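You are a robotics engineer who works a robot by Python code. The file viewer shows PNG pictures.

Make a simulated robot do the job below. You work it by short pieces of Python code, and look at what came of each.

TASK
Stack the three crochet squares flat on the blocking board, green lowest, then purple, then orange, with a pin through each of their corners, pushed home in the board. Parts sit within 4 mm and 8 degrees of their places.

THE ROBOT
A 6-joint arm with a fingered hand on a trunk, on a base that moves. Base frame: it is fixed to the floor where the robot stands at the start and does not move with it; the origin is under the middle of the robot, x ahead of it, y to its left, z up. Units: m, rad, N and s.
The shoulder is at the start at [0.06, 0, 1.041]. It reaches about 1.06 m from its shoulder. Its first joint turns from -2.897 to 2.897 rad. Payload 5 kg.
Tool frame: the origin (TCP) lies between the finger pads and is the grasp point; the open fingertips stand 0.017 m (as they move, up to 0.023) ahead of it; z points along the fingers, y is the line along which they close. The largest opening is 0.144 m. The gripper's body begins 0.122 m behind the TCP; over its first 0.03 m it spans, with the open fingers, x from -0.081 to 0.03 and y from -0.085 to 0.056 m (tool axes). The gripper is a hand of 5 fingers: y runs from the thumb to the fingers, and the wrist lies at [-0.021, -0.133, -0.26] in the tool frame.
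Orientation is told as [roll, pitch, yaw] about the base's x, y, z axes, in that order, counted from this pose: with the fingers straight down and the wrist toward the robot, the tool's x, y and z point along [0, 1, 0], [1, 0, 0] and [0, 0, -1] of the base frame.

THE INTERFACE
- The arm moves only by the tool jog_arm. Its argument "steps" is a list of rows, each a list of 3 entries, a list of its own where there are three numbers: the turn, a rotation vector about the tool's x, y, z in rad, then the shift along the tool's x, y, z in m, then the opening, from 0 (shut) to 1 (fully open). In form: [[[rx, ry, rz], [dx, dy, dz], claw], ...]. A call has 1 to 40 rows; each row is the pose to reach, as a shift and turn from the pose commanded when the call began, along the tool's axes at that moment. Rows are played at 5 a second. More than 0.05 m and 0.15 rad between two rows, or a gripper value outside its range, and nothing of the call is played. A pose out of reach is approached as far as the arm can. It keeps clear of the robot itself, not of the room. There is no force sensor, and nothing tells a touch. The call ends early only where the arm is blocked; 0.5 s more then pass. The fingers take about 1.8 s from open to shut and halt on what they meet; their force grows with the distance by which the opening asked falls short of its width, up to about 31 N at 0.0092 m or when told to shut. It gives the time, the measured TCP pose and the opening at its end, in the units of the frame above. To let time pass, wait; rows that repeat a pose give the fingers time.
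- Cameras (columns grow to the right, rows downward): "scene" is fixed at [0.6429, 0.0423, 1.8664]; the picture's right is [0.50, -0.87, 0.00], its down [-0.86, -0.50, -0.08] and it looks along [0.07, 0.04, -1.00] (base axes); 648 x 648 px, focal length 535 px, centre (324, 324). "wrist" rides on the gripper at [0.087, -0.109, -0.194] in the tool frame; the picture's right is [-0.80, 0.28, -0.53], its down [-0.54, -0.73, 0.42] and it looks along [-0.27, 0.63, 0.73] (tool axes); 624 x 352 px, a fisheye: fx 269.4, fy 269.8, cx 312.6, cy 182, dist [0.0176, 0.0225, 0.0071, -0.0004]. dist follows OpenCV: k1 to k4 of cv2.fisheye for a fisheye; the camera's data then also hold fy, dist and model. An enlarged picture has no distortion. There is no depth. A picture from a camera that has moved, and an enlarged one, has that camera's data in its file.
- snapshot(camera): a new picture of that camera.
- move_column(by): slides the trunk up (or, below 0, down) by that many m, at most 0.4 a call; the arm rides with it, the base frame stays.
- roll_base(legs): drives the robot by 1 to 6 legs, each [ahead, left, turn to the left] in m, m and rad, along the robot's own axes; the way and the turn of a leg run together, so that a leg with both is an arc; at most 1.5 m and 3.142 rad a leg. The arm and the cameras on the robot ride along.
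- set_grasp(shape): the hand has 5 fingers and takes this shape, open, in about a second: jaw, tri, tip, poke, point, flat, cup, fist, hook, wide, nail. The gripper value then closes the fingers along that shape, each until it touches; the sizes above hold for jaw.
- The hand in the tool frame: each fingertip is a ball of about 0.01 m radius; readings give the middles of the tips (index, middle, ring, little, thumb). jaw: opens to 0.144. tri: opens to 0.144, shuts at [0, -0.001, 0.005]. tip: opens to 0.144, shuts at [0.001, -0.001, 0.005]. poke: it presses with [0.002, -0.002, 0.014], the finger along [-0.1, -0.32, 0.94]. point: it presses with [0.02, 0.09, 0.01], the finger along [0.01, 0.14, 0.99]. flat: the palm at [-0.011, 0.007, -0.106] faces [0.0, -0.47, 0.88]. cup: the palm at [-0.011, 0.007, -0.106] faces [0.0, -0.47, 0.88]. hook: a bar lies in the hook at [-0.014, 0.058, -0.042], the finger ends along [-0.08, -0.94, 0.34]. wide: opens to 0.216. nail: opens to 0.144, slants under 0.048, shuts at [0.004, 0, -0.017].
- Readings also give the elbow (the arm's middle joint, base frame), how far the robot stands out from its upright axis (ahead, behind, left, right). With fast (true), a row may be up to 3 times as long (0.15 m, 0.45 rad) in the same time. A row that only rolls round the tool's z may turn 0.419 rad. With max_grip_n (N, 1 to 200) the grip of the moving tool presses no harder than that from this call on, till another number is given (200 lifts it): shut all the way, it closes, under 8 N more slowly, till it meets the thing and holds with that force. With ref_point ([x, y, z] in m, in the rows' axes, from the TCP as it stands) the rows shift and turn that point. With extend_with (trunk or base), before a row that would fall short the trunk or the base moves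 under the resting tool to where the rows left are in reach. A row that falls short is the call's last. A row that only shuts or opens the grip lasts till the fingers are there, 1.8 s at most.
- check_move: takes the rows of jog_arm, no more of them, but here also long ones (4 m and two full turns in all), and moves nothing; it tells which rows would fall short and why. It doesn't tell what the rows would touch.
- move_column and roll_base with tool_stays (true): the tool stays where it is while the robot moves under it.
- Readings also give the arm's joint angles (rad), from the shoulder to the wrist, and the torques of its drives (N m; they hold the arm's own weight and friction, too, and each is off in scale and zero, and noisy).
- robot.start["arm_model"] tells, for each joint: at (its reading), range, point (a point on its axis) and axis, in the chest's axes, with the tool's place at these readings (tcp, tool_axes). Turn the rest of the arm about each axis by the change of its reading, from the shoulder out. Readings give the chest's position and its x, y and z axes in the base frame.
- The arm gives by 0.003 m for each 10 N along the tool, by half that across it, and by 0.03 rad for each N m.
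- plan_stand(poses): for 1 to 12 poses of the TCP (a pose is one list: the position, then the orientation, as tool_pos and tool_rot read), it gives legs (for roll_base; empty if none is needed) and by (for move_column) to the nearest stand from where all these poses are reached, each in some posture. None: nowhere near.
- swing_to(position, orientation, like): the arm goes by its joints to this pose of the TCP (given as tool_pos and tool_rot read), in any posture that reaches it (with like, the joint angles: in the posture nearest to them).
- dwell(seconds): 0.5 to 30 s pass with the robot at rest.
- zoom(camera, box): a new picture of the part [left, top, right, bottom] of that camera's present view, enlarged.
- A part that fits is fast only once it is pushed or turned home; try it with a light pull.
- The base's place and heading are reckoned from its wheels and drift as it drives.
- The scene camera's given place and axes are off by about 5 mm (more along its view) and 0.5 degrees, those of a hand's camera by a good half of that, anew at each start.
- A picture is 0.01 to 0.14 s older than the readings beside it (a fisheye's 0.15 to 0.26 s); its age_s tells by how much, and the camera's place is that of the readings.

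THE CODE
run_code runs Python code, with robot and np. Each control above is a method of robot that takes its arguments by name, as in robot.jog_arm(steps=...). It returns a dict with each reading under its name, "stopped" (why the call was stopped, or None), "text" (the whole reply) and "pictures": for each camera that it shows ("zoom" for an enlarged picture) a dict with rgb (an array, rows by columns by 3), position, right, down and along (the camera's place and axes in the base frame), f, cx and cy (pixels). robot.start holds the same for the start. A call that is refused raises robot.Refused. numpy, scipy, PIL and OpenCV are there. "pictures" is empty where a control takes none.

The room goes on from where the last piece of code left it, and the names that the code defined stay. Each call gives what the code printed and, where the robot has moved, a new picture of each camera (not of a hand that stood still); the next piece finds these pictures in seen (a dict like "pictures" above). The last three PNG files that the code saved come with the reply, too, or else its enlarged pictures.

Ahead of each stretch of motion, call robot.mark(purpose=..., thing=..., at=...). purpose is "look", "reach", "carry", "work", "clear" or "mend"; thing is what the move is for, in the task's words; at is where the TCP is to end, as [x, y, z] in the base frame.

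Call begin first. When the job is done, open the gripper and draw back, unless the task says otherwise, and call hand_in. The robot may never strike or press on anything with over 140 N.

Request:
begin()

```text
The code runs in /workdir/runs/start0.
clock: 0.0
tool_pos: [0.4495, -0.2426, 1.0419]
tool_rot: [-0.001, -0.001, 0.001]
grip_width: 0.1437
shape: jaw
fingertips: [[0.009, 0.0813, 0.0051], [-0.0163, 0.082, 0.0063], [-0.0392, 0.0827, -0.0002], [-0.0608, 0.0797, -0.0255], [0.0002, -0.084, 0.0033]]
joint angles: [0.803, -0.204, 0.0, 2.096, 0.335, 1.011, -1.382]
joint torques: [-0.28, -19.46, 0.44, -17.29, 1.24, -0.42, 0.0]
elbow: [0.0363, 0.0214, 1.3974]
trunk travel left (down, up): [-0.45, 0.14]
robot x, y, heading: [0.0033, 0.0019, -0.002]
stands out: [0.557, 0.319, 0.319, 0.332]
chest position: [0.0009, -0.0003, 1.0404]
chest axes: [[1.0, 0.0, -0.0003], [0.0, 1.0, 0.0001], [0.0003, -0.0001, 1.0]]
at 0 s; pictures: scene, wrist
```

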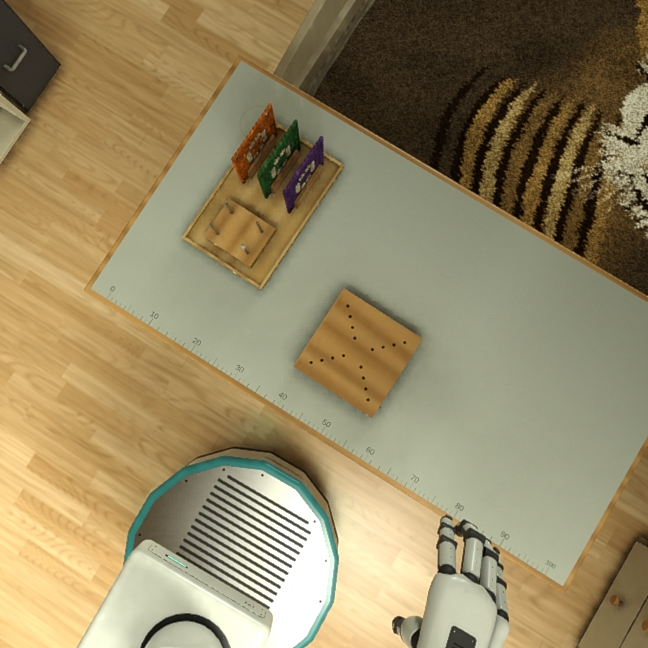

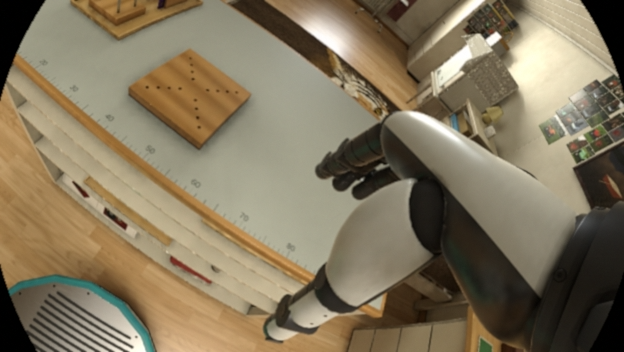

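```python
from PIL import Image
import json
print({k:v for k,v in robot.start.items() if k not in('pictures','text')})
for c,p in robot.start['pictures'].items():
    print(c,{k:v for k,v in p.items() if k!='rgb'})
Z={}
def zoom(name,cam,box):
    r=robot.zoom(camera=cam,box=box)
    p=r['pictures']['zoom']
    Z[name]=p
    Image.fromarray(p['rgb']).save(name+'.png')
    print(name,p['rgb'].shape,{k:v for k,v in p.items() if k!='rgb'})
    return p
zoom('sq','scene',[220,95,350,225])
zoom('pins','scene',[180,180,290,290])
zoom('board','scene',[288,283,428,423])
```

```text
{'stopped': None, 'clock': 0.0, 'tool_pos': [0.4495, -0.2426, 1.0419], 'tool_rot': [-0.001, -0.001, 0.001], 'grip_width': 0.1437, 'shape': 'jaw', 'fingertips': [[0.009, 0.0813, 0.0051], [-0.0163, 0.082, 0.0063], [-0.0392, 0.0827, -0.0002], [-0.0608, 0.0797, -0.0255], [0.0002, -0.084, 0.0033]], 'joint angles': [0.803, -0.204, 0.0, 2.096, 0.335, 1.011, -1.382], 'joint torques': [-0.28, -19.46, 0.44, -17.29, 1.24, -0.42, 0.0], 'elbow': [0.0363, 0.0214, 1.3974], 'trunk travel left (down, up)': [-0.45, 0.14], 'robot x, y, heading': [0.0033, 0.0019, -0.002], 'stands out': [0.557, 0.319, 0.319, 0.332], 'chest position': [0.0009, -0.0003, 1.0404], 'chest axes': [[1.0, 0.0, -0.0003], [0.0, 1.0, 0.0001], [0.0003, -0.0001, 1.0]], 'arm_model': {'at': [0.80233, -0.20455, 0.0, 2.09649, 0.33493, 1.00985, -1.3816], 'range': [[-2.86234, 2.86234], [-1.46608, 2.05949], [0.0, 0.0], [0.03491, 2.56563], [-2.86234, 2.86234], [-2.86234, 2.86234], [-3.00197, 3.00197]], 'point': [[0.0598, 0.0001, -0.1714], [0.0597, 0.0001, 0.0003], [0.0447, 0.0156, 0.1042], [0.0363, 0.0243, 0.3546], [0.1315, -0.0742, 0.3503], [0.3155, -0.2645, 0.2623], [0.3576, -0.2645, 0.2064]], 'axis': [[0.0003, -0.0001, -1.0], [0.719, 0.6951, 0.0001], [0.0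, 0.0, 0.0], [0.719, 0.6951, 0.0001], [0.6596, -0.6822, -0.3154], [0.9803, 0.1626, 0.1124], [0.6019, -0.0003, -0.7986]], 'slides': [False, False, False, False, False, False, False], 'tcp': [0.4489, -0.2433, 0.0021], 'tool_axes': [[0.0003, 1.0, -0.0002], [1.0, -0.0003, 0.0001], [0.0001, -0.0002, -1.0]]}}
scene {'position': array([0.6429, 0.0423, 1.8664]), 'right': array([ 0.4997, -0.8662,  0.    ]), 'down': array([-0.8633, -0.498 , -0.0818]), 'along': array([ 0.0709,  0.0409, -0.9966]), 'f': 534.6, 'cx': 324.0, 'cy': 324.0, 'age_s': 0.031}
wrist {'position': array([ 0.3397, -0.1571,  1.2346]), 'right': array([ 0.2848, -0.7963,  0.5336]), 'down': array([-0.7262, -0.5425, -0.4222]), 'along': array([ 0.6258, -0.2672, -0.7329]), 'f': 269.4, 'cx': 312.6, 'cy': 182.0, 'fy': 269.8, 'dist': array([ 0.0176,  0.0225,  0.0071, -0.0004]), 'model': 'fisheye', 'age_s': 0.248}
sq (648, 648, 3) {'position': array([0.6429, 0.0423, 1.8664]), 'right': array([ 0.4997, -0.8662,  0.    ]), 'down': array([-0.8633, -0.498 , -0.0818]), 'along': array([ 0.0709,  0.0409, -0.9966]), 'f': 2664.6, 'cx': 518.4, 'cy': 1141.5, 'age_s': 0.031}
pins (648, 648, 3) {'position': array([0.6429, 0.0423, 1.8664]), 'right': array([ 0.4997, -0.8662,  0.    ]), 'down': array([-0.8633, -0.498 , -0.0818]), 'along': array([ 0.0709,  0.0409, -0.9966]), 'f': 3149.0, 'cx': 848.3, 'cy': 848.3, 'age_s': 0.031}
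board (648, 648, 3) {'position': array([0.6429, 0.0423, 1.8664]), 'right': array([ 0.4997, -0.8662,  0.    ]), 'down': array([-0.8633, -0.498 , -0.0818]), 'along': array([ 0.0709,  0.0409, -0.9966]), 'f': 2474.2, 'cx': 166.6, 'cy': 189.8, 'age_s': 0.031}
at 0 s; pictures: sq.png, pins.png, board.png
```

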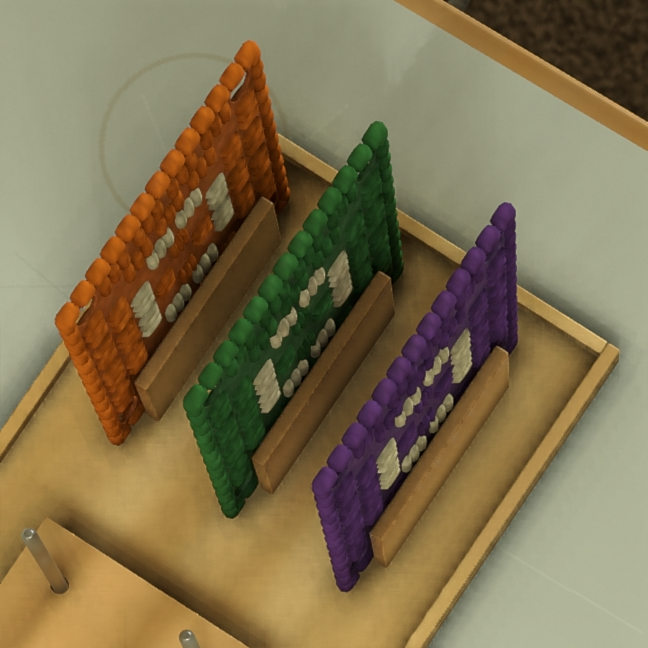

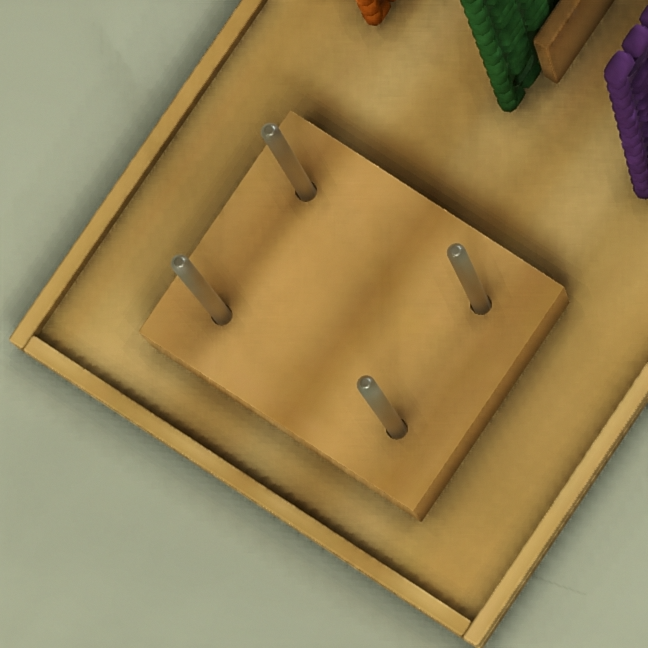

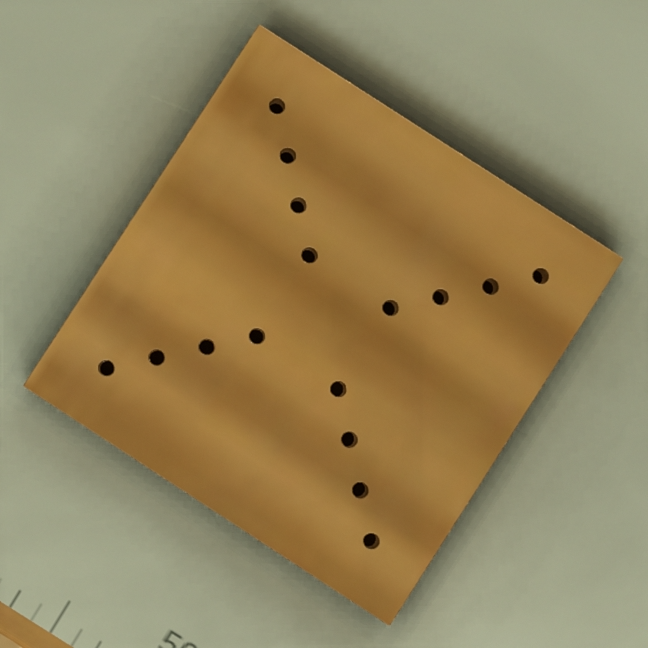

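```python
zoom('w_board','wrist',[115,35,265,160])
zoom('w_pins','wrist',[60,0,210,60])
zoom('w_edge','wrist',[130,150,390,330])
```

```text
w_board (624, 624, 3) {'position': array([ 0.3397, -0.1571,  1.2346]), 'right': array([ 0.2848, -0.7963,  0.5336]), 'down': array([-0.7262, -0.5425, -0.4222]), 'along': array([ 0.6258, -0.2672, -0.7329]), 'f': 775.5, 'cx': 762.6, 'cy': 627.2, 'age_s': 0.248}
w_pins (624, 624, 3) {'position': array([ 0.3397, -0.1571,  1.2346]), 'right': array([ 0.2848, -0.7963,  0.5336]), 'down': array([-0.7262, -0.5425, -0.4222]), 'along': array([ 0.6258, -0.2672, -0.7329]), 'f': 559.2, 'cx': 862.9, 'cy': 764.2, 'age_s': 0.248}
w_edge (624, 624, 3) {'position': array([ 0.3397, -0.1571,  1.2346]), 'right': array([ 0.2848, -0.7963,  0.5336]), 'down': array([-0.7262, -0.5425, -0.4222]), 'along': array([ 0.6258, -0.2672, -0.7329]), 'f': 515.9, 'cx': 455.5, 'cy': 163.3, 'age_s': 0.248}
at 0 s; pictures: w_board.png, w_pins.png, w_edge.png
```

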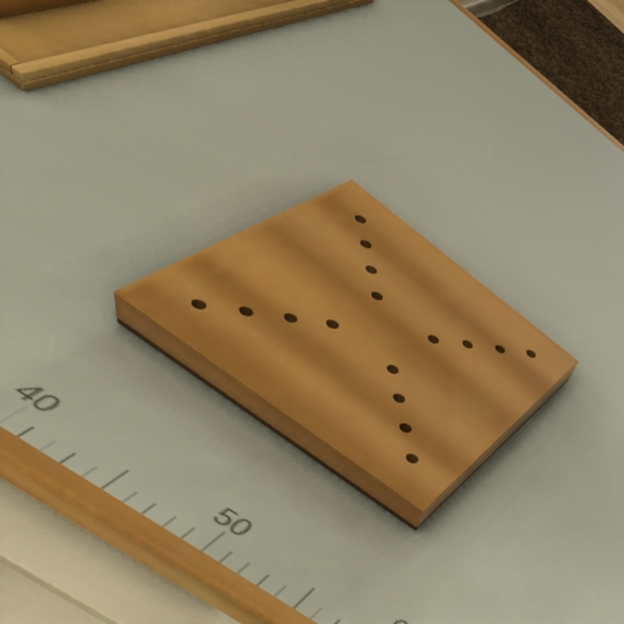

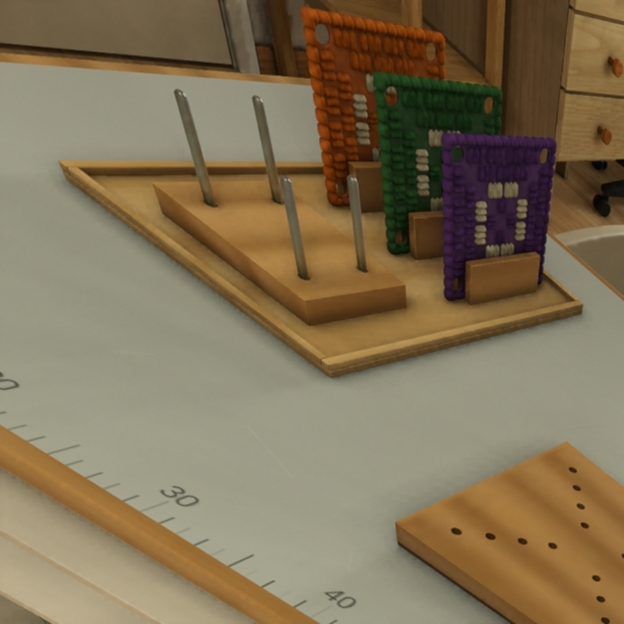

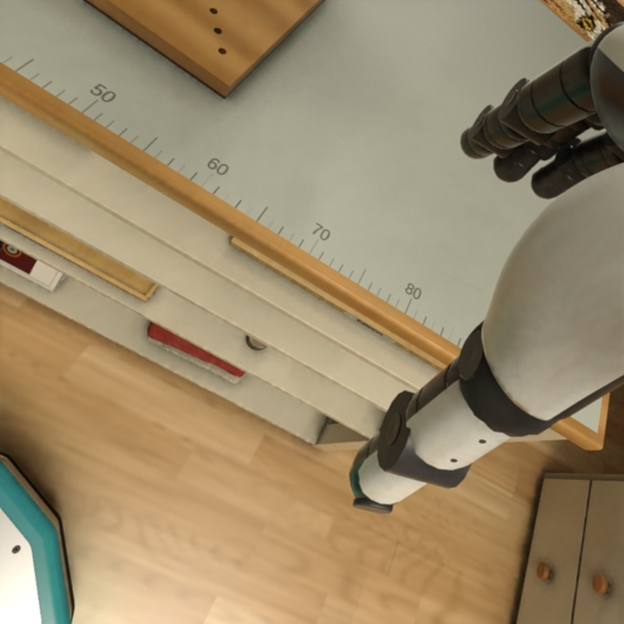

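```python
import cv2
from scipy.spatial.transform import Rotation as Rot
from scipy.optimize import least_squares
np.set_printoptions(precision=4,suppress=True,linewidth=150)
def ray(p,u,v):
    if p.get('model')=='fisheye':
        K=np.array([[p['f'],0,p['cx']],[0,p['fy'],p['cy']],[0,0,1]])
        x,y=cv2.fisheye.undistortPoints(np.array([[[u,v]]],float),K,np.array(p['dist']))[0,0]
    else:
        x=(u-p['cx'])/p['f'];y=(v-p['cy'])/p['f']
    d=x*p['right']+y*p['down']+p['along']
    return np.array(p['position']),d/np.linalg.norm(d)
def proj(p,X):
    X=np.atleast_2d(X)-p['position']
    c=np.stack([X@p['right'],X@p['down'],X@p['along']],1)
    if p.get('model')=='fisheye':
        r=np.hypot(c[:,0],c[:,1]);th=np.arctan2(r,c[:,2]);k=p['dist']
        td=th*(1+k[0]*th**2+k[1]*th**4+k[2]*th**6+k[3]*th**8)
        return np.stack([p['cx']+p['f']*td*c[:,0]/r,p['cy']+p['fy']*td*c[:,1]/r],1)
    return np.stack([p['cx']+p['f']*c[:,0]/c[:,2],p['cy']+p['f']*c[:,1]/c[:,2]],1)
def tri(*obs):
    A=np.zeros((3,3));b=np.zeros(3);rs=[ray(*o) for o in obs]
    for o,d in rs:
        M=np.eye(3)-np.outer(d,d);A+=M;b+=M@o
    X=np.linalg.solve(A,b)
    return X,[round(float(np.linalg.norm(np.cross(X-o,d))),4) for o,d in rs]
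def onz(p,u,v,z):
    o,d=ray(p,u,v);return o+d*(z-o[2])/d[2]
def blob(p,u,v,r=12,dark=True):
    g=p['rgb'].astype(float).sum(2)
    u0,v0=int(round(u)),int(round(v))
    w=g[v0-r:v0+r+1,u0-r:u0+r+1]
    bg=np.median(np.r_[w[0],w[-1],w[:,0],w[:,-1]])
    m=np.clip((bg*0.88-w)/(bg*0.2),0,1)
    yy,xx=np.mgrid[v0-r:v0+r+1,u0-r:u0+r+1]
    return (m*xx).sum()/m.sum()+.5,(m*yy).sum()/m.sum()+.5,2*np.sqrt(m.sum()/np.pi)
sb=[(277,106),(288,156),(298,205),(309,255),(540,276),(490,286),(440,297),(390,308),(371,541),(360,490),(349,439),(338,389),(106,368),(157,357),(207,347),(257,336)]
wb=[(360,219),(366,244),(371,269),(377,296),(531,354),(500,349),(467,344),(433,339),(412,458),(405,428),(399,398),(392,369),(198,304),(246,311),(290,318),(332,324)]
sbh=[blob(Z['board'],*a,r=13) for a in sb]; wbh=[blob(Z['w_board'],*a,r=11) for a in wb]
for a,b in zip(sbh,wbh):
    print(np.round(a,1),np.round(b,1),*tri((Z['board'],*a[:2]),(Z['w_board'],*b[:2])))
print('board corners')
for a,b in zip([(260,25),(623,258),(390,625),(24,385)],[(352,180),(578,362),(418,512),(114,292)]):
    print(*tri((Z['board'],*a),(Z['w_board'],*b)))
print('pins')
for a,b in [((270,130),(257,97)),((180,262),(180,91)),((456,250),(353,178)),((366,382),(287,179)),((305,191),(277,201)),((220,315),(210,204)),((481,305),(362,269)),((397,429),(303,277))]:
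    print(*tri((Z['pins'],*a),(Z['w_pins'],*b)))
print('sq')
for a,b in [((68,315),(310,11)),((248,47),(441,35)),((196,395),(380,76)),((377,128),(497,89)),((324,480),(449,136)),((506,209),(552,140))]:
    print(*tri((Z['sq'],*a),(Z['w_pins'],*b)))
zoom('w_sq','wrist',[125,0,175,30])
zoom('s_rul','scene',[85,265,335,515])
```

```text
[277.  106.2  16.2] [360.3 219.3   9.5] [0.7701 0.0606 0.8396] [0.0017, 0.0017]
[287.9 155.7  16.4] [365.9 244.1   9.7] [0.7543 0.0464 0.8398] [0.0016, 0.0016]
[298.4 205.4  16.3] [371.3 269.8   9.7] [0.7384 0.0323 0.8396] [0.0015, 0.0015]
[309.5 255.3  16.5] [376.9 296.1  10.2] [0.7226 0.0182 0.8395] [0.0013, 0.0013]
[540.7 276.   16.5] [530.4 354.6   9.1] [ 0.7631 -0.0695  0.838 ] [0.0014, 0.0014]
[490.6 286.7  16.7] [500.1 349.2   9.3] [ 0.7488 -0.0536  0.8391] [0.0015, 0.0015]
[440.6 297.2  16.6] [467.7 344.2   9.5] [ 0.7346 -0.0377  0.8393] [0.0014, 0.0014]
[390.5 308.   16.5] [432.9 339.9  10.1] [ 0.7203 -0.0218  0.8388] [0.0013, 0.0013]
[371.4 541.1  16.7] [412.1 458.5  11.2] [ 0.6327 -0.0619  0.8393] [0.0009, 0.0009]
[360.3 490.3  16.9] [405.5 428.   11.3] [ 0.6486 -0.0478  0.8394] [0.001, 0.001]
[349.4 439.8  16.7] [399.  398.3  10.7] [ 0.6644 -0.0337  0.8395] [0.001, 0.001]
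[338.3 389.1  16.6] [392.8 369.4  10.6] [ 0.6803 -0.0195  0.8395] [0.0012, 0.0012]
[106.4 368.2  16.6] [198.7 304.4  12.4] [0.6399 0.0681 0.8402] [0.0011, 0.0011]
[156.8 357.5  16.5] [246.1 311.3  12. ] [0.6542 0.0522 0.8402] [0.0011, 0.0011]
[206.7 347.   16.4] [290.5 318.   11.4] [0.6682 0.0364 0.84  ] [0.0012, 0.0012]
[257.  336.2  16.3] [332.5 324.3  11. ] [0.6825 0.0205 0.8397] [0.0012, 0.0012]
board corners
[0.7964 0.0836 0.8394] [0.0018, 0.0018]
[ 0.7869 -0.0958  0.8372] [0.0015, 0.0015]
[ 0.6062 -0.0843  0.8368] [0.0006, 0.0006]
[0.6169 0.0943 0.8401] [0.0009, 0.0009]
pins
[0.8171 0.3477 0.9081] [0.0025, 0.0025]
[0.7671 0.3504 0.9086] [0.0024, 0.0024]
[0.8134 0.2782 0.9072] [0.0026, 0.0026]
[0.7636 0.2813 0.9074] [0.0025, 0.0025]
[0.8167 0.348  0.843 ] [0.0024, 0.0024]
[0.7667 0.351  0.8431] [0.0023, 0.0023]
[0.8125 0.2779 0.8433] [0.0022, 0.0022]
[0.7627 0.2812 0.8428] [0.0018, 0.0018]
sq
[0.8851 0.363  0.9485] [0.003, 0.003]
[1.0028 0.3567 0.9481] [0.0043, 0.0043]
[0.8827 0.3099 0.9466] [0.0023, 0.0023]
[0.9997 0.3027 0.9469] [0.0033, 0.0033]
[0.8786 0.2543 0.9477] [0.0028, 0.0028]
[0.9966 0.2479 0.9469] [0.003, 0.003]
w_sq (624, 624, 3) {'position': array([ 0.3397, -0.1571,  1.2346]), 'right': array([ 0.2848, -0.7963,  0.5336]), 'down': array([-0.7262, -0.5425, -0.4222]), 'along': array([ 0.6258, -0.2672, -0.7329]), 'f': 1779.0, 'cx': 1730.4, 'cy': 1760.3, 'age_s': 0.248}
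s_rul (648, 648, 3) {'position': array([0.6429, 0.0423, 1.8664]), 'right': array([ 0.4997, -0.8662,  0.    ]), 'down': array([-0.8633, -0.498 , -0.0818]), 'along': array([ 0.0709,  0.0409, -0.9966]), 'f': 1385.6, 'cx': 619.5, 'cy': 152.9, 'age_s': 0.031}
at 0 s; pictures: w_sq.png, s_rul.png
```

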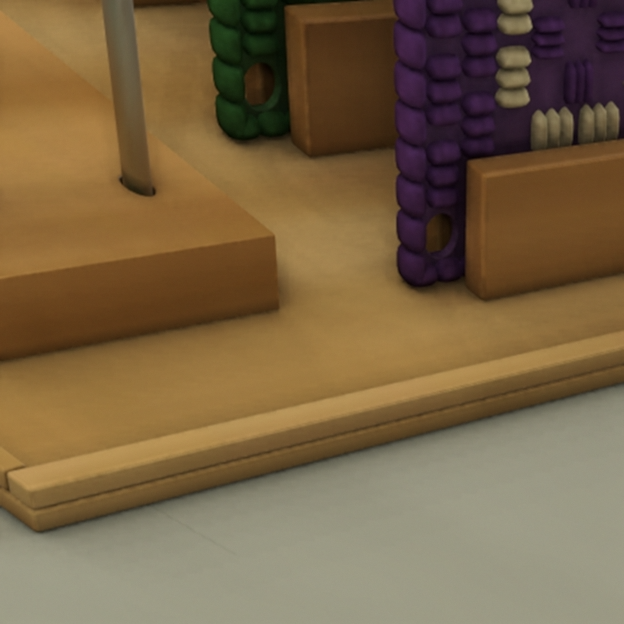

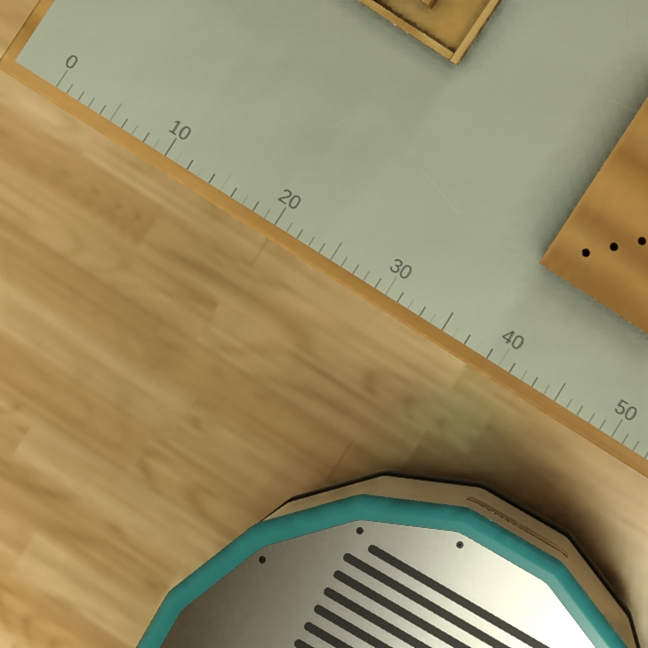

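```python
S0=robot.start['pictures']['scene'];W0=robot.start['pictures']['wrist']
# table height from ruler
print('ruler 40',tri((Z['s_rul'],503,348),(Z['w_board'],33,427)))
print('ruler 50',tri((Z['s_rul'],621,419),(Z['w_board'],225,533)))
print('ruler 30',tri((Z['s_rul'],393,279),(Z['w_pins'],168,510)))
for uv in [(85,289),(565,586),(240,58),(648,297)]: print('table',onz(S0,*uv,0.82))
for uv in [(10,341),(477,648)]: print('tray',onz(Z['pins'],*uv,0.83))
print('tray',onz(Z['sq'],618,352,0.83))
for uv in [(291,111),(567,288),(141,331),(418,512)]: print('block',onz(Z['pins'],*uv,0.843))
def onplane(p,u,v,P0,n):
    o,d=ray(p,u,v);return o+d*((P0-o)@n)/(d@n)
e=np.array([np.cos(-.056),np.sin(-.056),0]);n=np.array([-e[1],e[0],0])
P0=np.array([0.8786,0.2543,0.9477])-0.003*n
for uv in [(459,154),(544,156),(460,281),(443,134),(556,138),(448,301)]: print('purple',onplane(Z['w_pins'],*uv,P0,n))
for uv in [(440,233),(467,160),(485,298),(415,286)]: print('purple low',onplane(Z['w_sq'],*uv,P0,n))
AM=robot.start['arm_model']
q0=np.array(AM['at']);PT=np.array(AM['point']);AX=np.array(AM['axis']);RG=np.array(AM['range'])
T0=np.eye(4);T0[:3,:3]=np.array(AM['tool_axes']).T;T0[:3,3]=AM['tcp']
JI=[0,1,3,4,5,6]
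def fk(q,allp=False):
    R=np.eye(3);t=np.zeros(3);pts=[];axs=[]
    for i in JI:
        a=AX[i]/np.linalg.norm(AX[i])
        pts.append(R@PT[i]+t);axs.append(R@a)
        r=Rot.from_rotvec(a*(q[i]-q0[i])).as_matrix()
        t=t+R@(PT[i]-r@PT[i]);R=R@r
    p=R@T0[:3,3]+t;Rt=R@T0[:3,:3]
    if allp:return p,Rt,np.array(pts),np.array(axs)
    return p,Rt
def ik(p,R,qs,chest,hd=0,it=40):
    Rb=Rot.from_euler('z',hd).as_matrix()
    p=Rb.T@(np.array(p)-chest);R=Rb.T@R
    q=np.array(qs,float)
    for _ in range(it):
        pp,RR,pts,axs=fk(q,True)
        er=np.r_[p-pp,Rot.from_matrix(R@RR.T).as_rotvec()*0.3]
        J=np.r_[np.cross(axs,pp-pts).T,axs.T*0.3]
        if np.linalg.norm(er)<1e-5:break
        dq=np.linalg.solve(J.T@J+1e-5*np.eye(6),J.T@er)
        dq*=min(1,0.4/np.abs(dq).max())
        q[JI]+=dq
    return q,np.linalg.norm(er),np.linalg.svd(J)[1][-1]
RD=np.array([[0,1,0],[1,0,0],[0,0,-1.]]).T
def rpy2R(r):return Rot.from_euler('xyz',r).as_matrix()@RD
def R2rpy(R):return Rot.from_matrix(R@RD.T).as_euler('xyz')
print(fk(q0,True))
```

```text
ruler 40 (array([0.5475, 0.0856, 0.8008]), [0.0038, 0.0038])
ruler 50 (array([ 0.5454, -0.0163,  0.8148]), [0.0009, 0.0009])
ruler 30 (array([0.5503, 0.1853, 0.8109]), [0.0018, 0.0018])
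table [0.5416 0.5287 0.82  ]
table [ 0.5148 -0.5569  0.82  ]
table [1.1048 0.5073 0.82  ]
table [ 1.0829 -0.4416  0.82  ]
tray [0.724 0.413 0.83 ]
tray [0.7128 0.2249 0.83  ]
tray [1.011  0.2087 0.83  ]
block [0.8362 0.3677 0.843 ]
block [0.8303 0.2579 0.843 ]
block [0.7475 0.3726 0.843 ]
block [0.7411 0.2624 0.843 ]
purple [0.8892 0.2507 0.9366]
purple [0.9885 0.2451 0.9354]
purple [0.8909 0.2506 0.8389]
purple [0.8734 0.2516 0.9493]
purple [1.0022 0.2444 0.949 ]
purple [0.8766 0.2514 0.8229]
purple low [0.8877 0.2508 0.8365]
purple low [0.8975 0.2502 0.8554]
purple low [0.9053 0.2498 0.8149]
purple low [0.8783 0.2513 0.8228]
(array([ 0.4489, -0.2433,  0.0021]), array([[ 0.0003,  1.    ,  0.0001],
       [ 1.    , -0.0003, -0.0002],
       [-0.0002,  0.0001, -1.    ]]), array([[ 0.0598,  0.0001, -0.1714],
       [ 0.0597,  0.0001,  0.0003],
       [ 0.0363,  0.0243,  0.3546],
       [ 0.1315, -0.0742,  0.3503],
       [ 0.3155, -0.2645,  0.2623],
       [ 0.3576, -0.2645,  0.2064]]), array([[ 0.0003, -0.0001, -1.    ],
       [ 0.719 ,  0.6951,  0.0001],
       [ 0.719 ,  0.6951,  0.0001],
       [ 0.6596, -0.6822, -0.3154],
       [ 0.9803,  0.1626,  0.1124],
       [ 0.6019, -0.0003, -0.7986]]))
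at 0 s; pictures: none, as the robot has not moved
```

```python
rng=np.random.default_rng(0)
def wrapq(q):
    q=q.copy()
    q=(q+np.pi)%(2*np.pi)-np.pi
    return q
def allik(p,R,chest,hd=0,N=40):
    sols=[]
    for k in range(N):
        qs=np.array([rng.uniform(-1,1),rng.uniform(-.3,1.2),0,rng.uniform(.5,2.2),*rng.uniform(-3,3,3)])
        q,er,sv=ik(p,R,qs,chest,hd)
        q=wrapq(q)
        if er<1e-4 and not any(np.abs(q-s[0]).max()<.02 for s in sols) and q[3]>0 and abs(q[0])<2:
            sols.append((q,sv,bool(np.all((q>=RG[:,0]-1e-6)&(q<=RG[:,1]+1e-6)))))
    return sols
def Rz(a):return Rot.from_euler('z',a).as_matrix()
RF=np.array([[0,-1,0],[0,0,-1],[1,0,0.]]).T
chest=np.array([0.16,0.1,1.04])
poses={'pin yaw0':([.79,.31,.895],rpy2R([0,0,0])),'pin yaw45':([.79,.31,.895],rpy2R([0,0,.8])),'hole yaw0':([.7,0,.895],rpy2R([0,0,0])),'hole yaw45':([.7,0,.895],rpy2R([0,0,.8])),
 'sq':([.94,.306,.935],rpy2R([0,0,1.515])),'sq-':([.94,.306,.935],rpy2R([0,0,-1.627])),'F':([.655,0,.9],Rz(-.056)@RF),'F right':([.7,-.05,.9],Rz(-.056+np.pi/2)@RF),'F left':([.7,.05,.9],Rz(-.056-np.pi/2)@RF)}
for k,(p,R) in poses.items():
    print(k)
    for s in allik(p,R,chest):print('   ',s[0],round(s[1],3),s[2])
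```

```text
pin yaw0
    [-0.4076  0.2521  0.      1.971  -0.7874  0.4546  0.8511] 0.052 True
    [-0.4074  0.2521  0.      1.9712  2.5844 -0.4544 -2.0602] 0.052 True
pin yaw45
    [-0.199   0.317   0.      1.881   0.6113  0.5966 -1.3484] 0.068 True
    [-0.1991  0.3169  0.      1.8813 -2.225  -0.5964  2.0982] 0.067 True
hole yaw0
    [ 0.3366 -0.0194  0.      2.3057  0.6217  0.3577 -1.0506] 0.039 True
    [ 0.3366 -0.0195  0.      2.3059 -2.3394 -0.3575  2.2712] 0.039 True
hole yaw45
    [ 0.482   0.1998  0.      2.0413 -2.0253 -1.0392  1.5952] 0.113 True
    [ 0.482   0.1999  0.      2.041   0.5588  1.0394 -2.1038] 0.115 True
sq
    [-0.0971  1.0448  0.      0.5947 -1.9743 -1.7102  2.1741] 0.037 True
    [-0.0971  1.0452  0.      0.5939  0.1229  1.7107 -2.0116] 0.039 True
sq-
F
    [ 0.3493 -0.1314  0.      2.8736  2.5212  0.6395  0.0522] 0.047 False
    [ 0.3488 -0.1315  0.      2.8735 -0.2919 -0.6391 -2.7612] 0.047 False
F right
    [ 0.7435  0.7464  0.      1.5417 -1.87   -1.8919 -1.9132] 0.106 True
    [0.7435 0.7465 0.     1.5415 0.0588 1.8921 0.0156] 0.109 True
F left
    [-0.384   0.6408  0.      1.7305 -1.3219  1.6445 -1.1918] 0.122 True
    [-0.3839  0.6407  0.      1.7306  2.8076 -1.6445  2.9377] 0.124 True
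at 0 s; pictures: none, as the robot has not moved
```

```python
RFr=Rz(-.056+np.pi/2)@RF
seq=[('pinA',[.815,.35,.895],None),('pinD',[.765,.28,.895],None),('pin up',[.765,.28,1.0],None),('h1',[.65,-.047,.895],None),('h2',[.755,.047,.895],None),('h3',[.655,.053,.97],None),
('sq',[.944,.36,.935],rpy2R([0,0,1.515])),('squp',[.944,.36,1.08],rpy2R([0,0,1.515])),('F',[.7,-.05,.88],RFr),('Fback',[.7,-.11,.88],RFr)]
for chest in [(0.16,0.1,1.04),(0.16,0.18,1.04),(0.16,0.15,1.12)]:
  for yaw in [0.9,1.515]:
    print(chest,yaw)
    for k,p,R in seq:
        if R is None:R=rpy2R([0,0,yaw])
        q,er,sv=ik(p,R,[0,.5,0,1.6,.2,1.3,-2 if k[0]!='F' else 0],np.array(chest))
        print('   ',k,q.round(2),round(er,4),round(sv,3))
print(robot.plan_stand(poses=[list(p)+list(R2rpy(R if R is not None else rpy2R([0,0,1.0]))) for k,p,R in seq])['text'])
```

```text
(0.16, 0.1, 1.04) 0.9
    pinA [-0.24  0.42  0.    1.73  0.56  0.67 -1.37] 0.0 0.076
    pinD [-0.13  0.27  0.    1.95  0.66  0.7  -1.58] 0.0 0.078
    pin up [-0.13  0.15  0.    1.83  0.4   0.91 -1.38] 0.0 0.1
    h1 [ 0.63  0.19  0.    2.05  0.45  1.21 -2.32] 0.0 0.129
    h2 [ 0.35  0.31  0.    1.89  0.54  1.05 -2.05] 0.0 0.113
    h3 [ 0.42 -0.04  0.    2.11  0.42  1.21 -2.04] 0.0 0.128
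    sq [-0.17  1.15  0.    0.4   0.09  1.75 -1.92] 0.0 0.02
    squp [-0.17  1.19  0.    0.   -0.1   2.14 -1.88] 0.0385 0.02
    F [0.74 0.78 0.   1.54 0.08 1.86 0.01] 0.0 0.109
    Fback [ 0.81  0.88  0.    1.35 -0.04  2.   -0.05] 0.0 0.096
(0.16, 0.1, 1.04) 1.515
    pinA [-0.19  0.62  0.    1.42  0.39  1.24 -2.03] 0.0 0.1
    pinD [-0.08  0.46  0.    1.67  0.41  1.24 -2.18] 0.0 0.112
    pin up [-0.08  0.36  0.    1.55  0.27  1.45 -2.09] 0.0 0.11
    h1 [ 0.56  0.37  0.    1.8   0.08  1.62 -2.8 ] 0.0 0.122
    h2 [ 0.33  0.51  0.    1.59  0.19  1.55 -2.56] 0.0 0.112
    h3 [ 0.38  0.18  0.    1.86  0.12  1.65 -2.61] 0.0 0.126
    sq [-0.17  1.15  0.    0.4   0.09  1.75 -1.92] 0.0 0.02
    squp [-0.17  1.19  0.    0.   -0.1   2.14 -1.88] 0.0385 0.02
    F [0.74 0.78 0.   1.54 0.08 1.86 0.01] 0.0 0.109
    Fback [ 0.81  0.88  0.    1.35 -0.04  2.   -0.05] 0.0 0.096
(0.16, 0.18, 1.04) 0.9
    pinA [-0.1   0.39  0.    1.78  0.6   0.76 -1.56] 0.0 0.084
    pinD [ 0.04  0.26  0.    1.96  0.64  0.81 -1.76] 0.0 0.09
    pin up [ 0.04  0.14  0.    1.84  0.41  1.02 -1.58] 0.0 0.11
    h1 [ 0.76  0.31  0.    1.88  0.35  1.33 -2.42] 0.0 0.125
    h2 [ 0.49  0.39  0.    1.78  0.46  1.18 -2.16] 0.0 0.116
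    h3 [ 0.59  0.07  0.    2.    0.35  1.34 -2.2 ] 0.0 0.131
    sq [-0.06  1.06  0.    0.57  0.11  1.75 -2.05] 0.0 0.037
    squp [-0.06  1.19  0.    0.   -0.14  2.24 -2.03] 0.0304 0.02
    F [ 0.83  0.92  0.    1.28 -0.08  2.06 -0.07] 0.0 0.09
    Fback [ 0.89  1.06  0.    1.01 -0.23  2.26 -0.17] 0.0 0.069
(0.16, 0.18, 1.04) 1.515
    pinA [-0.06  0.59  0.    1.47  0.35  1.32 -2.17] 0.0 0.103
    pinD [ 0.06  0.46  0.    1.67  0.35  1.34 -2.31] 0.0 0.114
    pin up [ 0.06  0.36  0.    1.55  0.21  1.56 -2.24] 0.0 0.111
    h1 [ 0.68  0.49  0.    1.62 -0.03  1.76 -2.91] 0.0 0.111
    h2 [ 0.45  0.59  0.    1.47  0.09  1.68 -2.68] 0.0 0.104
    h3 [ 0.53  0.27  0.    1.74  0.02  1.78 -2.75] 0.0 0.119
    sq [-0.06  1.06  0.    0.57  0.11  1.75 -2.05] 0.0 0.037
    squp [-0.06  1.19  0.    0.   -0.14  2.24 -2.03] 0.0304 0.02
    F [ 0.83  0.92  0.    1.28 -0.08  2.06 -0.07] 0.0 0.09
    Fback [ 0.89  1.06  0.    1.01 -0.23  2.26 -0.17] 0.0 0.069
(0.16, 0.15, 1.12) 0.9
    pinA [-0.15  0.52  0.    1.81  0.82  0.6  -1.69] 0.0 0.065
    pinD [-0.03  0.4   0.    2.    0.9   0.64 -1.92] 0.0 0.07
    pin up [-0.03  0.22  0.    1.94  0.59  0.81 -1.64] 0.0 0.091
    h1 [ 0.71  0.4   0.    1.99  0.51  1.13 -2.48] 0.0 0.121
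    h2 [ 0.44  0.48  0.    1.87  0.63  0.99 -2.24] 0.0 0.106
    h3 [ 0.53  0.14  0.    2.13  0.52  1.11 -2.25] 0.0 0.125
    sq [-0.1   1.1   0.    0.69  0.21  1.55 -2.03] 0.0 0.048
    squp [-0.1   1.13  0.    0.29  0.    1.95 -1.98] 0.0153 0.035
    F [ 0.8   1.01  0.    1.34  0.04  1.85 -0.04] 0.0 0.097
    Fback [ 0.86  1.13  0.    1.11 -0.09  2.03 -0.1 ] 0.0 0.08
(0.16, 0.15, 1.12) 1.515
    pinA [-0.11  0.7   0.    1.5   0.47  1.16 -2.19] 0.0 0.101
    pinD [ 0.01  0.57  0.    1.72  0.48  1.16 -2.34] 0.0 0.111
    pin up [ 0.01  0.43  0.    1.65  0.34  1.35 -2.24] 0.0 0.114
    h1 [ 0.64  0.56  0.    1.74  0.1   1.53 -2.88] 0.0 0.117
    h2 [ 0.41  0.67  0.    1.56  0.21  1.47 -2.66] 0.0 0.108
    h3 [ 0.48  0.33  0.    1.88  0.16  1.54 -2.72] 0.0 0.125
    sq [-0.1   1.1   0.    0.69  0.21  1.55 -2.03] 0.0 0.048
    squp [-0.1   1.13  0.    0.29  0.    1.95 -1.98] 0.0153 0.035
    F [ 0.8   1.01  0.    1.34  0.04  1.85 -0.04] 0.0 0.097
    Fback [ 0.86  1.13  0.    1.11 -0.09  2.03 -0.1 ] 0.0 0.08
solution.py:74: UserWarning: Gimbal lock detected. Setting third angle to zero since it is not possible to uniquely determine all angles.
legs: None
by: None
at 0 s; pictures: scene, wrist
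```

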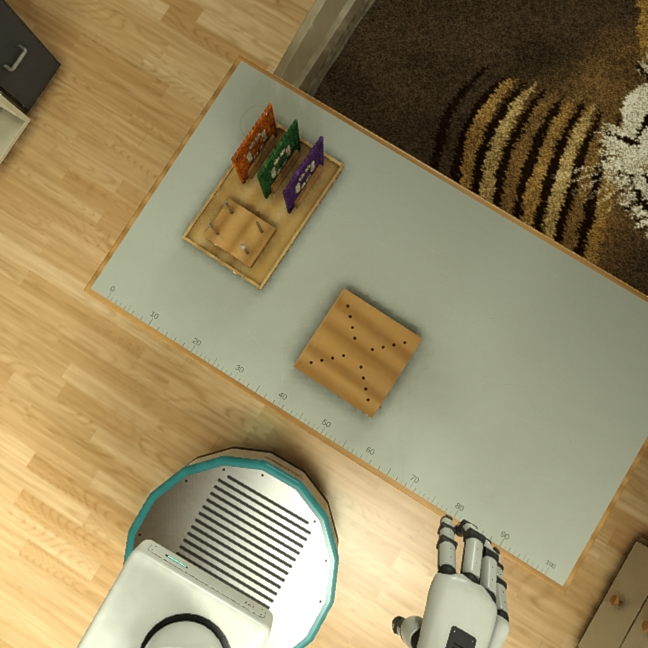

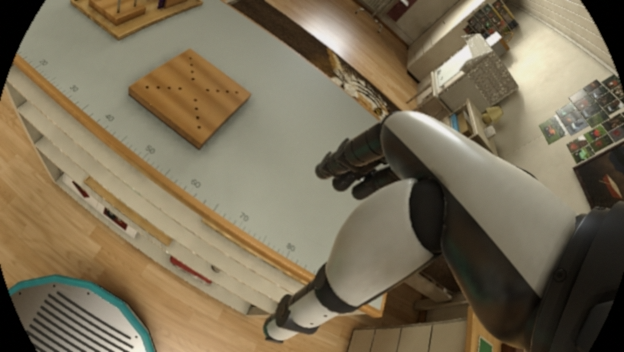

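```python
import warnings;warnings.filterwarnings('ignore')
from scipy.spatial.transform import Slerp
def simpath(way,q,chest,verbose=True):
    p,R=fk(q);p=p+chest
    for k,p1,R1 in way:
        sl=Slerp([0,1],Rot.from_matrix([R,R1]));msv=9;mer=0;tv=0
        for t in np.linspace(0,1,25)[1:]:
            qn,er,sv=ik(p+(np.array(p1)-p)*t,sl(t).as_matrix(),q,chest);msv=min(msv,sv);mer=max(mer,er);tv=max(tv,np.abs(qn-q).max());q=qn
        ok=np.all((q>=RG[:,0]-1e-6)&(q<=RG[:,1]+1e-6))
        if verbose:print('  ',k,q.round(2),'er',round(mer,4),'sv',round(msv,3),'step',round(tv,2),ok)
        p,R=np.array(p1),R1
    return q
Rp=rpy2R([0,0,-1.1]);Rs=rpy2R([0,0,1.515])
way=[('over',[.765,.28,1.0],Rp),('pinD',[.765,.28,.895],Rp),('pinA',[.815,.35,.895],Rp),('up',[.815,.35,.96],Rp),('h1',[.65,-.047,.895],Rp),('h2',[.755,.047,.895],Rp),('h3',[.655,.053,.895],Rp),('h3up',[.655,.053,.97],Rp),
('mid',[.78,.15,1.05],rpy2R([0,0,.3])),('sqo',[.944,.306,.99],Rs),('sq',[.944,.36,.935],Rs),('squp',[.944,.36,.985],Rs),('sqb',[.82,.31,1.03],Rs),('Fo',[.7,-.05,.95],RFr),('F',[.7,-.05,.88],RFr),('Fback',[.7,-.10,.88],RFr)]
for chest in [(0.17,0.12,1.04),(0.17,0.12,1.09),(0.17,0.12,1.13)]:
    print(chest);simpath(way,q0,np.array(chest))
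for uv in [(215,457),(280,460),(325,500),(338,560),(130,550)]:print(onz(S0,*uv,0.25))
print('cabinet', [onplane(Z['w_edge'],*uv,np.array([0,0,0.]),np.array([0,0,1.])) for uv in [(10,290),(315,445)]])
```

```text
(0.17, 0.12, 1.04)
   over [-0.53  0.27  0.    1.67 -1.13  1.57  1.38] er 0.0 sv 0.064 step 0.21 True
   pinD [-0.53  0.38  0.    1.79 -1.1   1.34  1.62] er 0.0 sv 0.109 step 0.01 True
   pinA [-0.59  0.59  0.    1.47 -1.11  1.49  1.54] er 0.0 sv 0.097 step 0.01 True
   up [-0.59  0.52  0.    1.4  -1.14  1.62  1.4 ] er 0.0 sv 0.093 step 0.01 True
   h1 [ 0.17 -0.08  0.    2.37 -1.12  0.76  1.44] er 0.0 sv 0.082 step 0.07 True
   h2 [-0.08  0.18  0.    2.06 -1.11  0.96  1.51] er 0.0 sv 0.083 step 0.01 True
   h3 [-0.12 -0.07  0.    2.36 -1.14  0.96  1.58] er 0.0 sv 0.103 step 0.01 True
   h3up [-0.12 -0.19  0.    2.27 -1.07  1.13  1.33] er 0.0 sv 0.104 step 0.01 True
   mid [ 0.07 -0.03  0.    1.91  0.14  0.8  -0.78] er 0.0 sv 0.068 step 0.12 True
   sqo [-0.07  1.02  0.    0.5   0.05  1.86 -2.03] er 0.0 sv 0.031 step 0.17 True
   sq [-0.14  1.03  0.    0.62  0.14  1.66 -1.96] er 0.0 sv 0.032 step 0.01 True
   squp [-0.14  1.07  0.    0.42  0.06  1.83 -1.94] er 0.0 sv 0.022 step 0.01 True
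   sqb [-0.09  0.48  0.    1.3   0.2   1.57 -2.04] er 0.0 sv 0.032 step 0.09 True
   Fo [ 0.78  0.68  0.    1.51 -0.03  2.03 -6.3 ] er 0.0 sv 0.1 step 0.2 False
   F [ 0.78  0.8   0.    1.51  0.04  1.89 -6.3 ] er 0.0 sv 0.105 step 0.01 False
   Fback [ 0.83  0.88  0.    1.35 -0.06  2.02 -6.35] er 0.0 sv 0.095 step 0.01 False
(0.17, 0.12, 1.09)
   over [-0.53  0.32  0.    1.73 -1.11  1.46  1.5 ] er 0.0 sv 0.061 step 0.22 True
   pinD [-0.53  0.46  0.    1.82 -1.1   1.25  1.74] er 0.0 sv 0.112 step 0.01 True
   pinA [-0.59  0.65  0.    1.5  -1.1   1.4   1.63] er 0.0 sv 0.099 step 0.01 True
   up [-0.59  0.57  0.    1.46 -1.12  1.52  1.5 ] er 0.0 sv 0.097 step 0.01 True
   h1 [ 0.17  0.03  0.    2.41 -1.27  0.66  1.68] er 0.0 sv 0.071 step 0.07 True
   h2 [-0.08  0.27  0.    2.1  -1.18  0.88  1.66] er 0.0 sv 0.072 step 0.01 True
   h3 [-0.12  0.04  0.    2.4  -1.23  0.86  1.78] er 0.0 sv 0.093 step 0.01 True
   h3up [-0.12 -0.12  0.    2.33 -1.1   1.02  1.49] er 0.0 sv 0.093 step 0.01 True
   mid [ 0.07  0.    0.    1.99  0.24  0.66 -0.82] er 0.0 sv 0.054 step 0.14 True
   sqo [-0.07  0.99  0.    0.67  0.13  1.7  -2.05] er 0.0 sv 0.047 step 0.13 True
   sq [-0.14  1.04  0.    0.72  0.2   1.55 -1.98] er 0.0 sv 0.047 step 0.01 True
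   squp [-0.14  1.03  0.    0.62  0.14  1.66 -1.96] er 0.0 sv 0.042 step 0.01 True
   sqb [-0.09  0.5   0.    1.39  0.26  1.46 -2.07] er 0.0 sv 0.047 step 0.06 True
   Fo [ 0.78  0.76  0.    1.51  0.02  1.93 -6.3 ] er 0.0 sv 0.104 step 0.2 False
   F [ 0.78  0.89  0.    1.49  0.08  1.81 -6.31] er 0.0 sv 0.107 step 0.01 False
   Fback [ 0.83  0.97  0.    1.33 -0.02  1.94 -6.35] er 0.0 sv 0.095 step 0.01 False
(0.17, 0.12, 1.13)
   over [-0.53  0.36  0.    1.77 -1.1   1.37  1.59] er 0.0 sv 0.057 step 0.23 True
   pinD [-0.53  0.52  0.    1.83 -1.11  1.18  1.82] er 0.0 sv 0.11 step 0.01 True
   pinA [-0.59  0.71  0.    1.52 -1.1   1.33  1.71] er 0.0 sv 0.099 step 0.01 True
   up [-0.59  0.62  0.    1.49 -1.1   1.44  1.59] er 0.0 sv 0.098 step 0.01 True
   h1 [ 0.17  0.14  0.    2.42 -1.44  0.61  1.91] er 0.0 sv 0.063 step 0.06 True
   h2 [-0.08  0.35  0.    2.11 -1.25  0.82  1.8 ] er 0.0 sv 0.064 step 0.02 True
   h3 [-0.12  0.14  0.    2.41 -1.33  0.79  1.96] er 0.0 sv 0.084 step 0.01 True
   h3up [-0.12 -0.04  0.    2.37 -1.16  0.93  1.64] er 0.0 sv 0.084 step 0.01 True
   mid [ 0.07  0.05  0.    2.05  0.34  0.56 -0.88] er 0.0 sv 0.043 step 0.17 True
   sqo [-0.07  1.    0.    0.75  0.18  1.61 -2.06] er 0.0 sv 0.053 step 0.12 True
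   sq [-0.14  1.07  0.    0.76  0.25  1.47 -2.  ] er 0.0 sv 0.054 step 0.01 True
   squp [-0.14  1.04  0.    0.7   0.19  1.57 -1.98] er 0.0 sv 0.049 step 0.0 True
   sqb [-0.09  0.53  0.    1.44  0.31  1.38 -2.1 ] er 0.0 sv 0.054 step 0.05 True
   Fo [ 0.78  0.83  0.    1.51  0.05  1.86 -6.3 ] er 0.0 sv 0.106 step 0.2 False
   F [ 0.78  0.97  0.    1.47  0.1   1.76 -6.31] er 0.0 sv 0.105 step 0.01 False
   Fback [ 0.83  1.05  0.    1.3   0.    1.88 -6.35] er 0.0 sv 0.094 step 0.01 False
[0.2523 0.1911 0.25  ]
[0.3413 0.0193 0.25  ]
[ 0.3075 -0.1546  0.25  ]
[ 0.1778 -0.2733  0.25  ]
[-0.1023  0.2691  0.25  ]
cabinet [array([0.5315, 0.1162, 0.    ]), array([ 0.5086, -0.543 ,  0.    ])]
at 0 s; pictures: none, as the robot has not moved
```

```python
def show(r):
    for k in ['stopped','clock','tool_pos','tool_rot','grip_width','fingertips','joint angles','chest position','robot x, y, heading']:
        print(k,r.get(k))
robot.mark(purpose='reach',thing='first pin',at=[0.62,-0.123,1.042])
r=robot.set_grasp(shape='tip');show(r)
r=robot.roll_base(legs=[[0.17,0.12,0]]);show(r)
last=r
```

```text
stopped None
clock 0.9
tool_pos [0.4494, -0.2426, 1.042]
tool_rot [-0.001, -0.001, -0.001]
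grip_width 0.14
fingertips [[-0.0004, 0.0758, 0.0044], [-0.0129, -0.0052, -0.0605], [-0.0354, -0.0103, -0.0726], [-0.0516, -0.0113, -0.082], [0.0002, -0.084, 0.0033]]
joint angles [0.803, -0.206, 0.0, 2.098, 0.335, 1.009, -1.381]
chest position [0.0008, -0.0003, 1.0404]
robot x, y, heading [0.0033, 0.0019, -0.002]
stopped None
clock 2.8
tool_pos [0.6247, -0.1224, 1.0429]
tool_rot [-0.001, 0.002, 0.004]
grip_width 0.14
fingertips [[0.0003, 0.076, 0.0056], [-0.0135, -0.0055, -0.0658], [-0.0352, -0.0105, -0.0779], [-0.0514, -0.013, -0.0868], [0.0002, -0.084, 0.0033]]
joint angles [0.803, -0.204, 0.0, 2.096, 0.335, 1.009, -1.381]
chest position [0.174, 0.1186, 1.04]
robot x, y, heading [0.1721, 0.1176, 0.006]
at 3 s; pictures: scene, wrist
```

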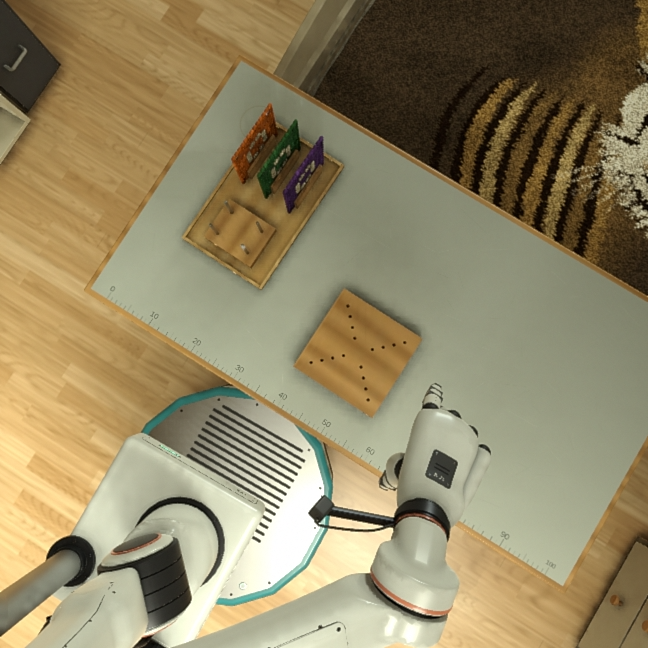

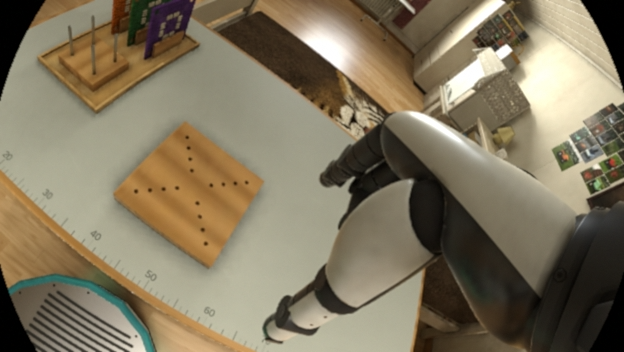

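```python
POSE={}
for k in ['w_board','w_pins','w_edge','w_sq']:POSE[k]=(np.array(robot.start['tool_pos']),rpy2R(robot.start['tool_rot']))
def zoom(name,cam,box,quiet=True):
    r=robot.zoom(camera=cam,box=[int(round(b)) for b in box])
    p=r['pictures']['zoom'];Z[name]=p
    Image.fromarray(p['rgb']).save(name+'.png')
    if not quiet:print(name,r.keys(),{k:v for k,v in p.items() if k!='rgb'})
    return p
zoom('w1_board','wrist',[110,115,270,275],False)
zoom('w1_pins','wrist',[45,10,135,100],False)
zoom('s1_hand','scene',[360,370,510,520],False)
print(seen['wrist']['position'],seen['wrist']['right'])
```

```text
w1_board dict_keys(['stopped', 'text', '2.92 times; it has an f, cx and cy of its own', 'pictures']) {'position': array([ 0.5141, -0.0365,  1.235 ]), 'right': array([ 0.289 , -0.7941,  0.5347]), 'down': array([-0.7234, -0.5469, -0.4214]), 'along': array([ 0.6271, -0.265 , -0.7325]), 'f': 787.1, 'cx': 749.4, 'cy': 261.3, 'age_s': 0.243}
w1_pins dict_keys(['stopped', 'text', '2.60 times; it has an f, cx and cy of its own', 'pictures']) {'position': array([ 0.5141, -0.0365,  1.235 ]), 'right': array([ 0.289 , -0.7941,  0.5347]), 'down': array([-0.7234, -0.5469, -0.4214]), 'along': array([ 0.6271, -0.265 , -0.7325]), 'f': 701.1, 'cx': 1176.2, 'cy': 816.7, 'age_s': 0.243}
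s1_hand dict_keys(['stopped', 'text', '4.32 times; it has an f, cx and cy of its own', 'pictures']) {'position': array([0.6429, 0.0423, 1.8664]), 'right': array([ 0.4997, -0.8662,  0.    ]), 'down': array([-0.8633, -0.498 , -0.0818]), 'along': array([ 0.0709,  0.0409, -0.9966]), 'f': 2309.3, 'cx': -155.5, 'cy': -198.7, 'age_s': 0.026}
[ 0.5141 -0.0365  1.235 ] [ 0.289  -0.7941  0.5347]
at 3 s; pictures: w1_board.png, w1_pins.png, s1_hand.png
```

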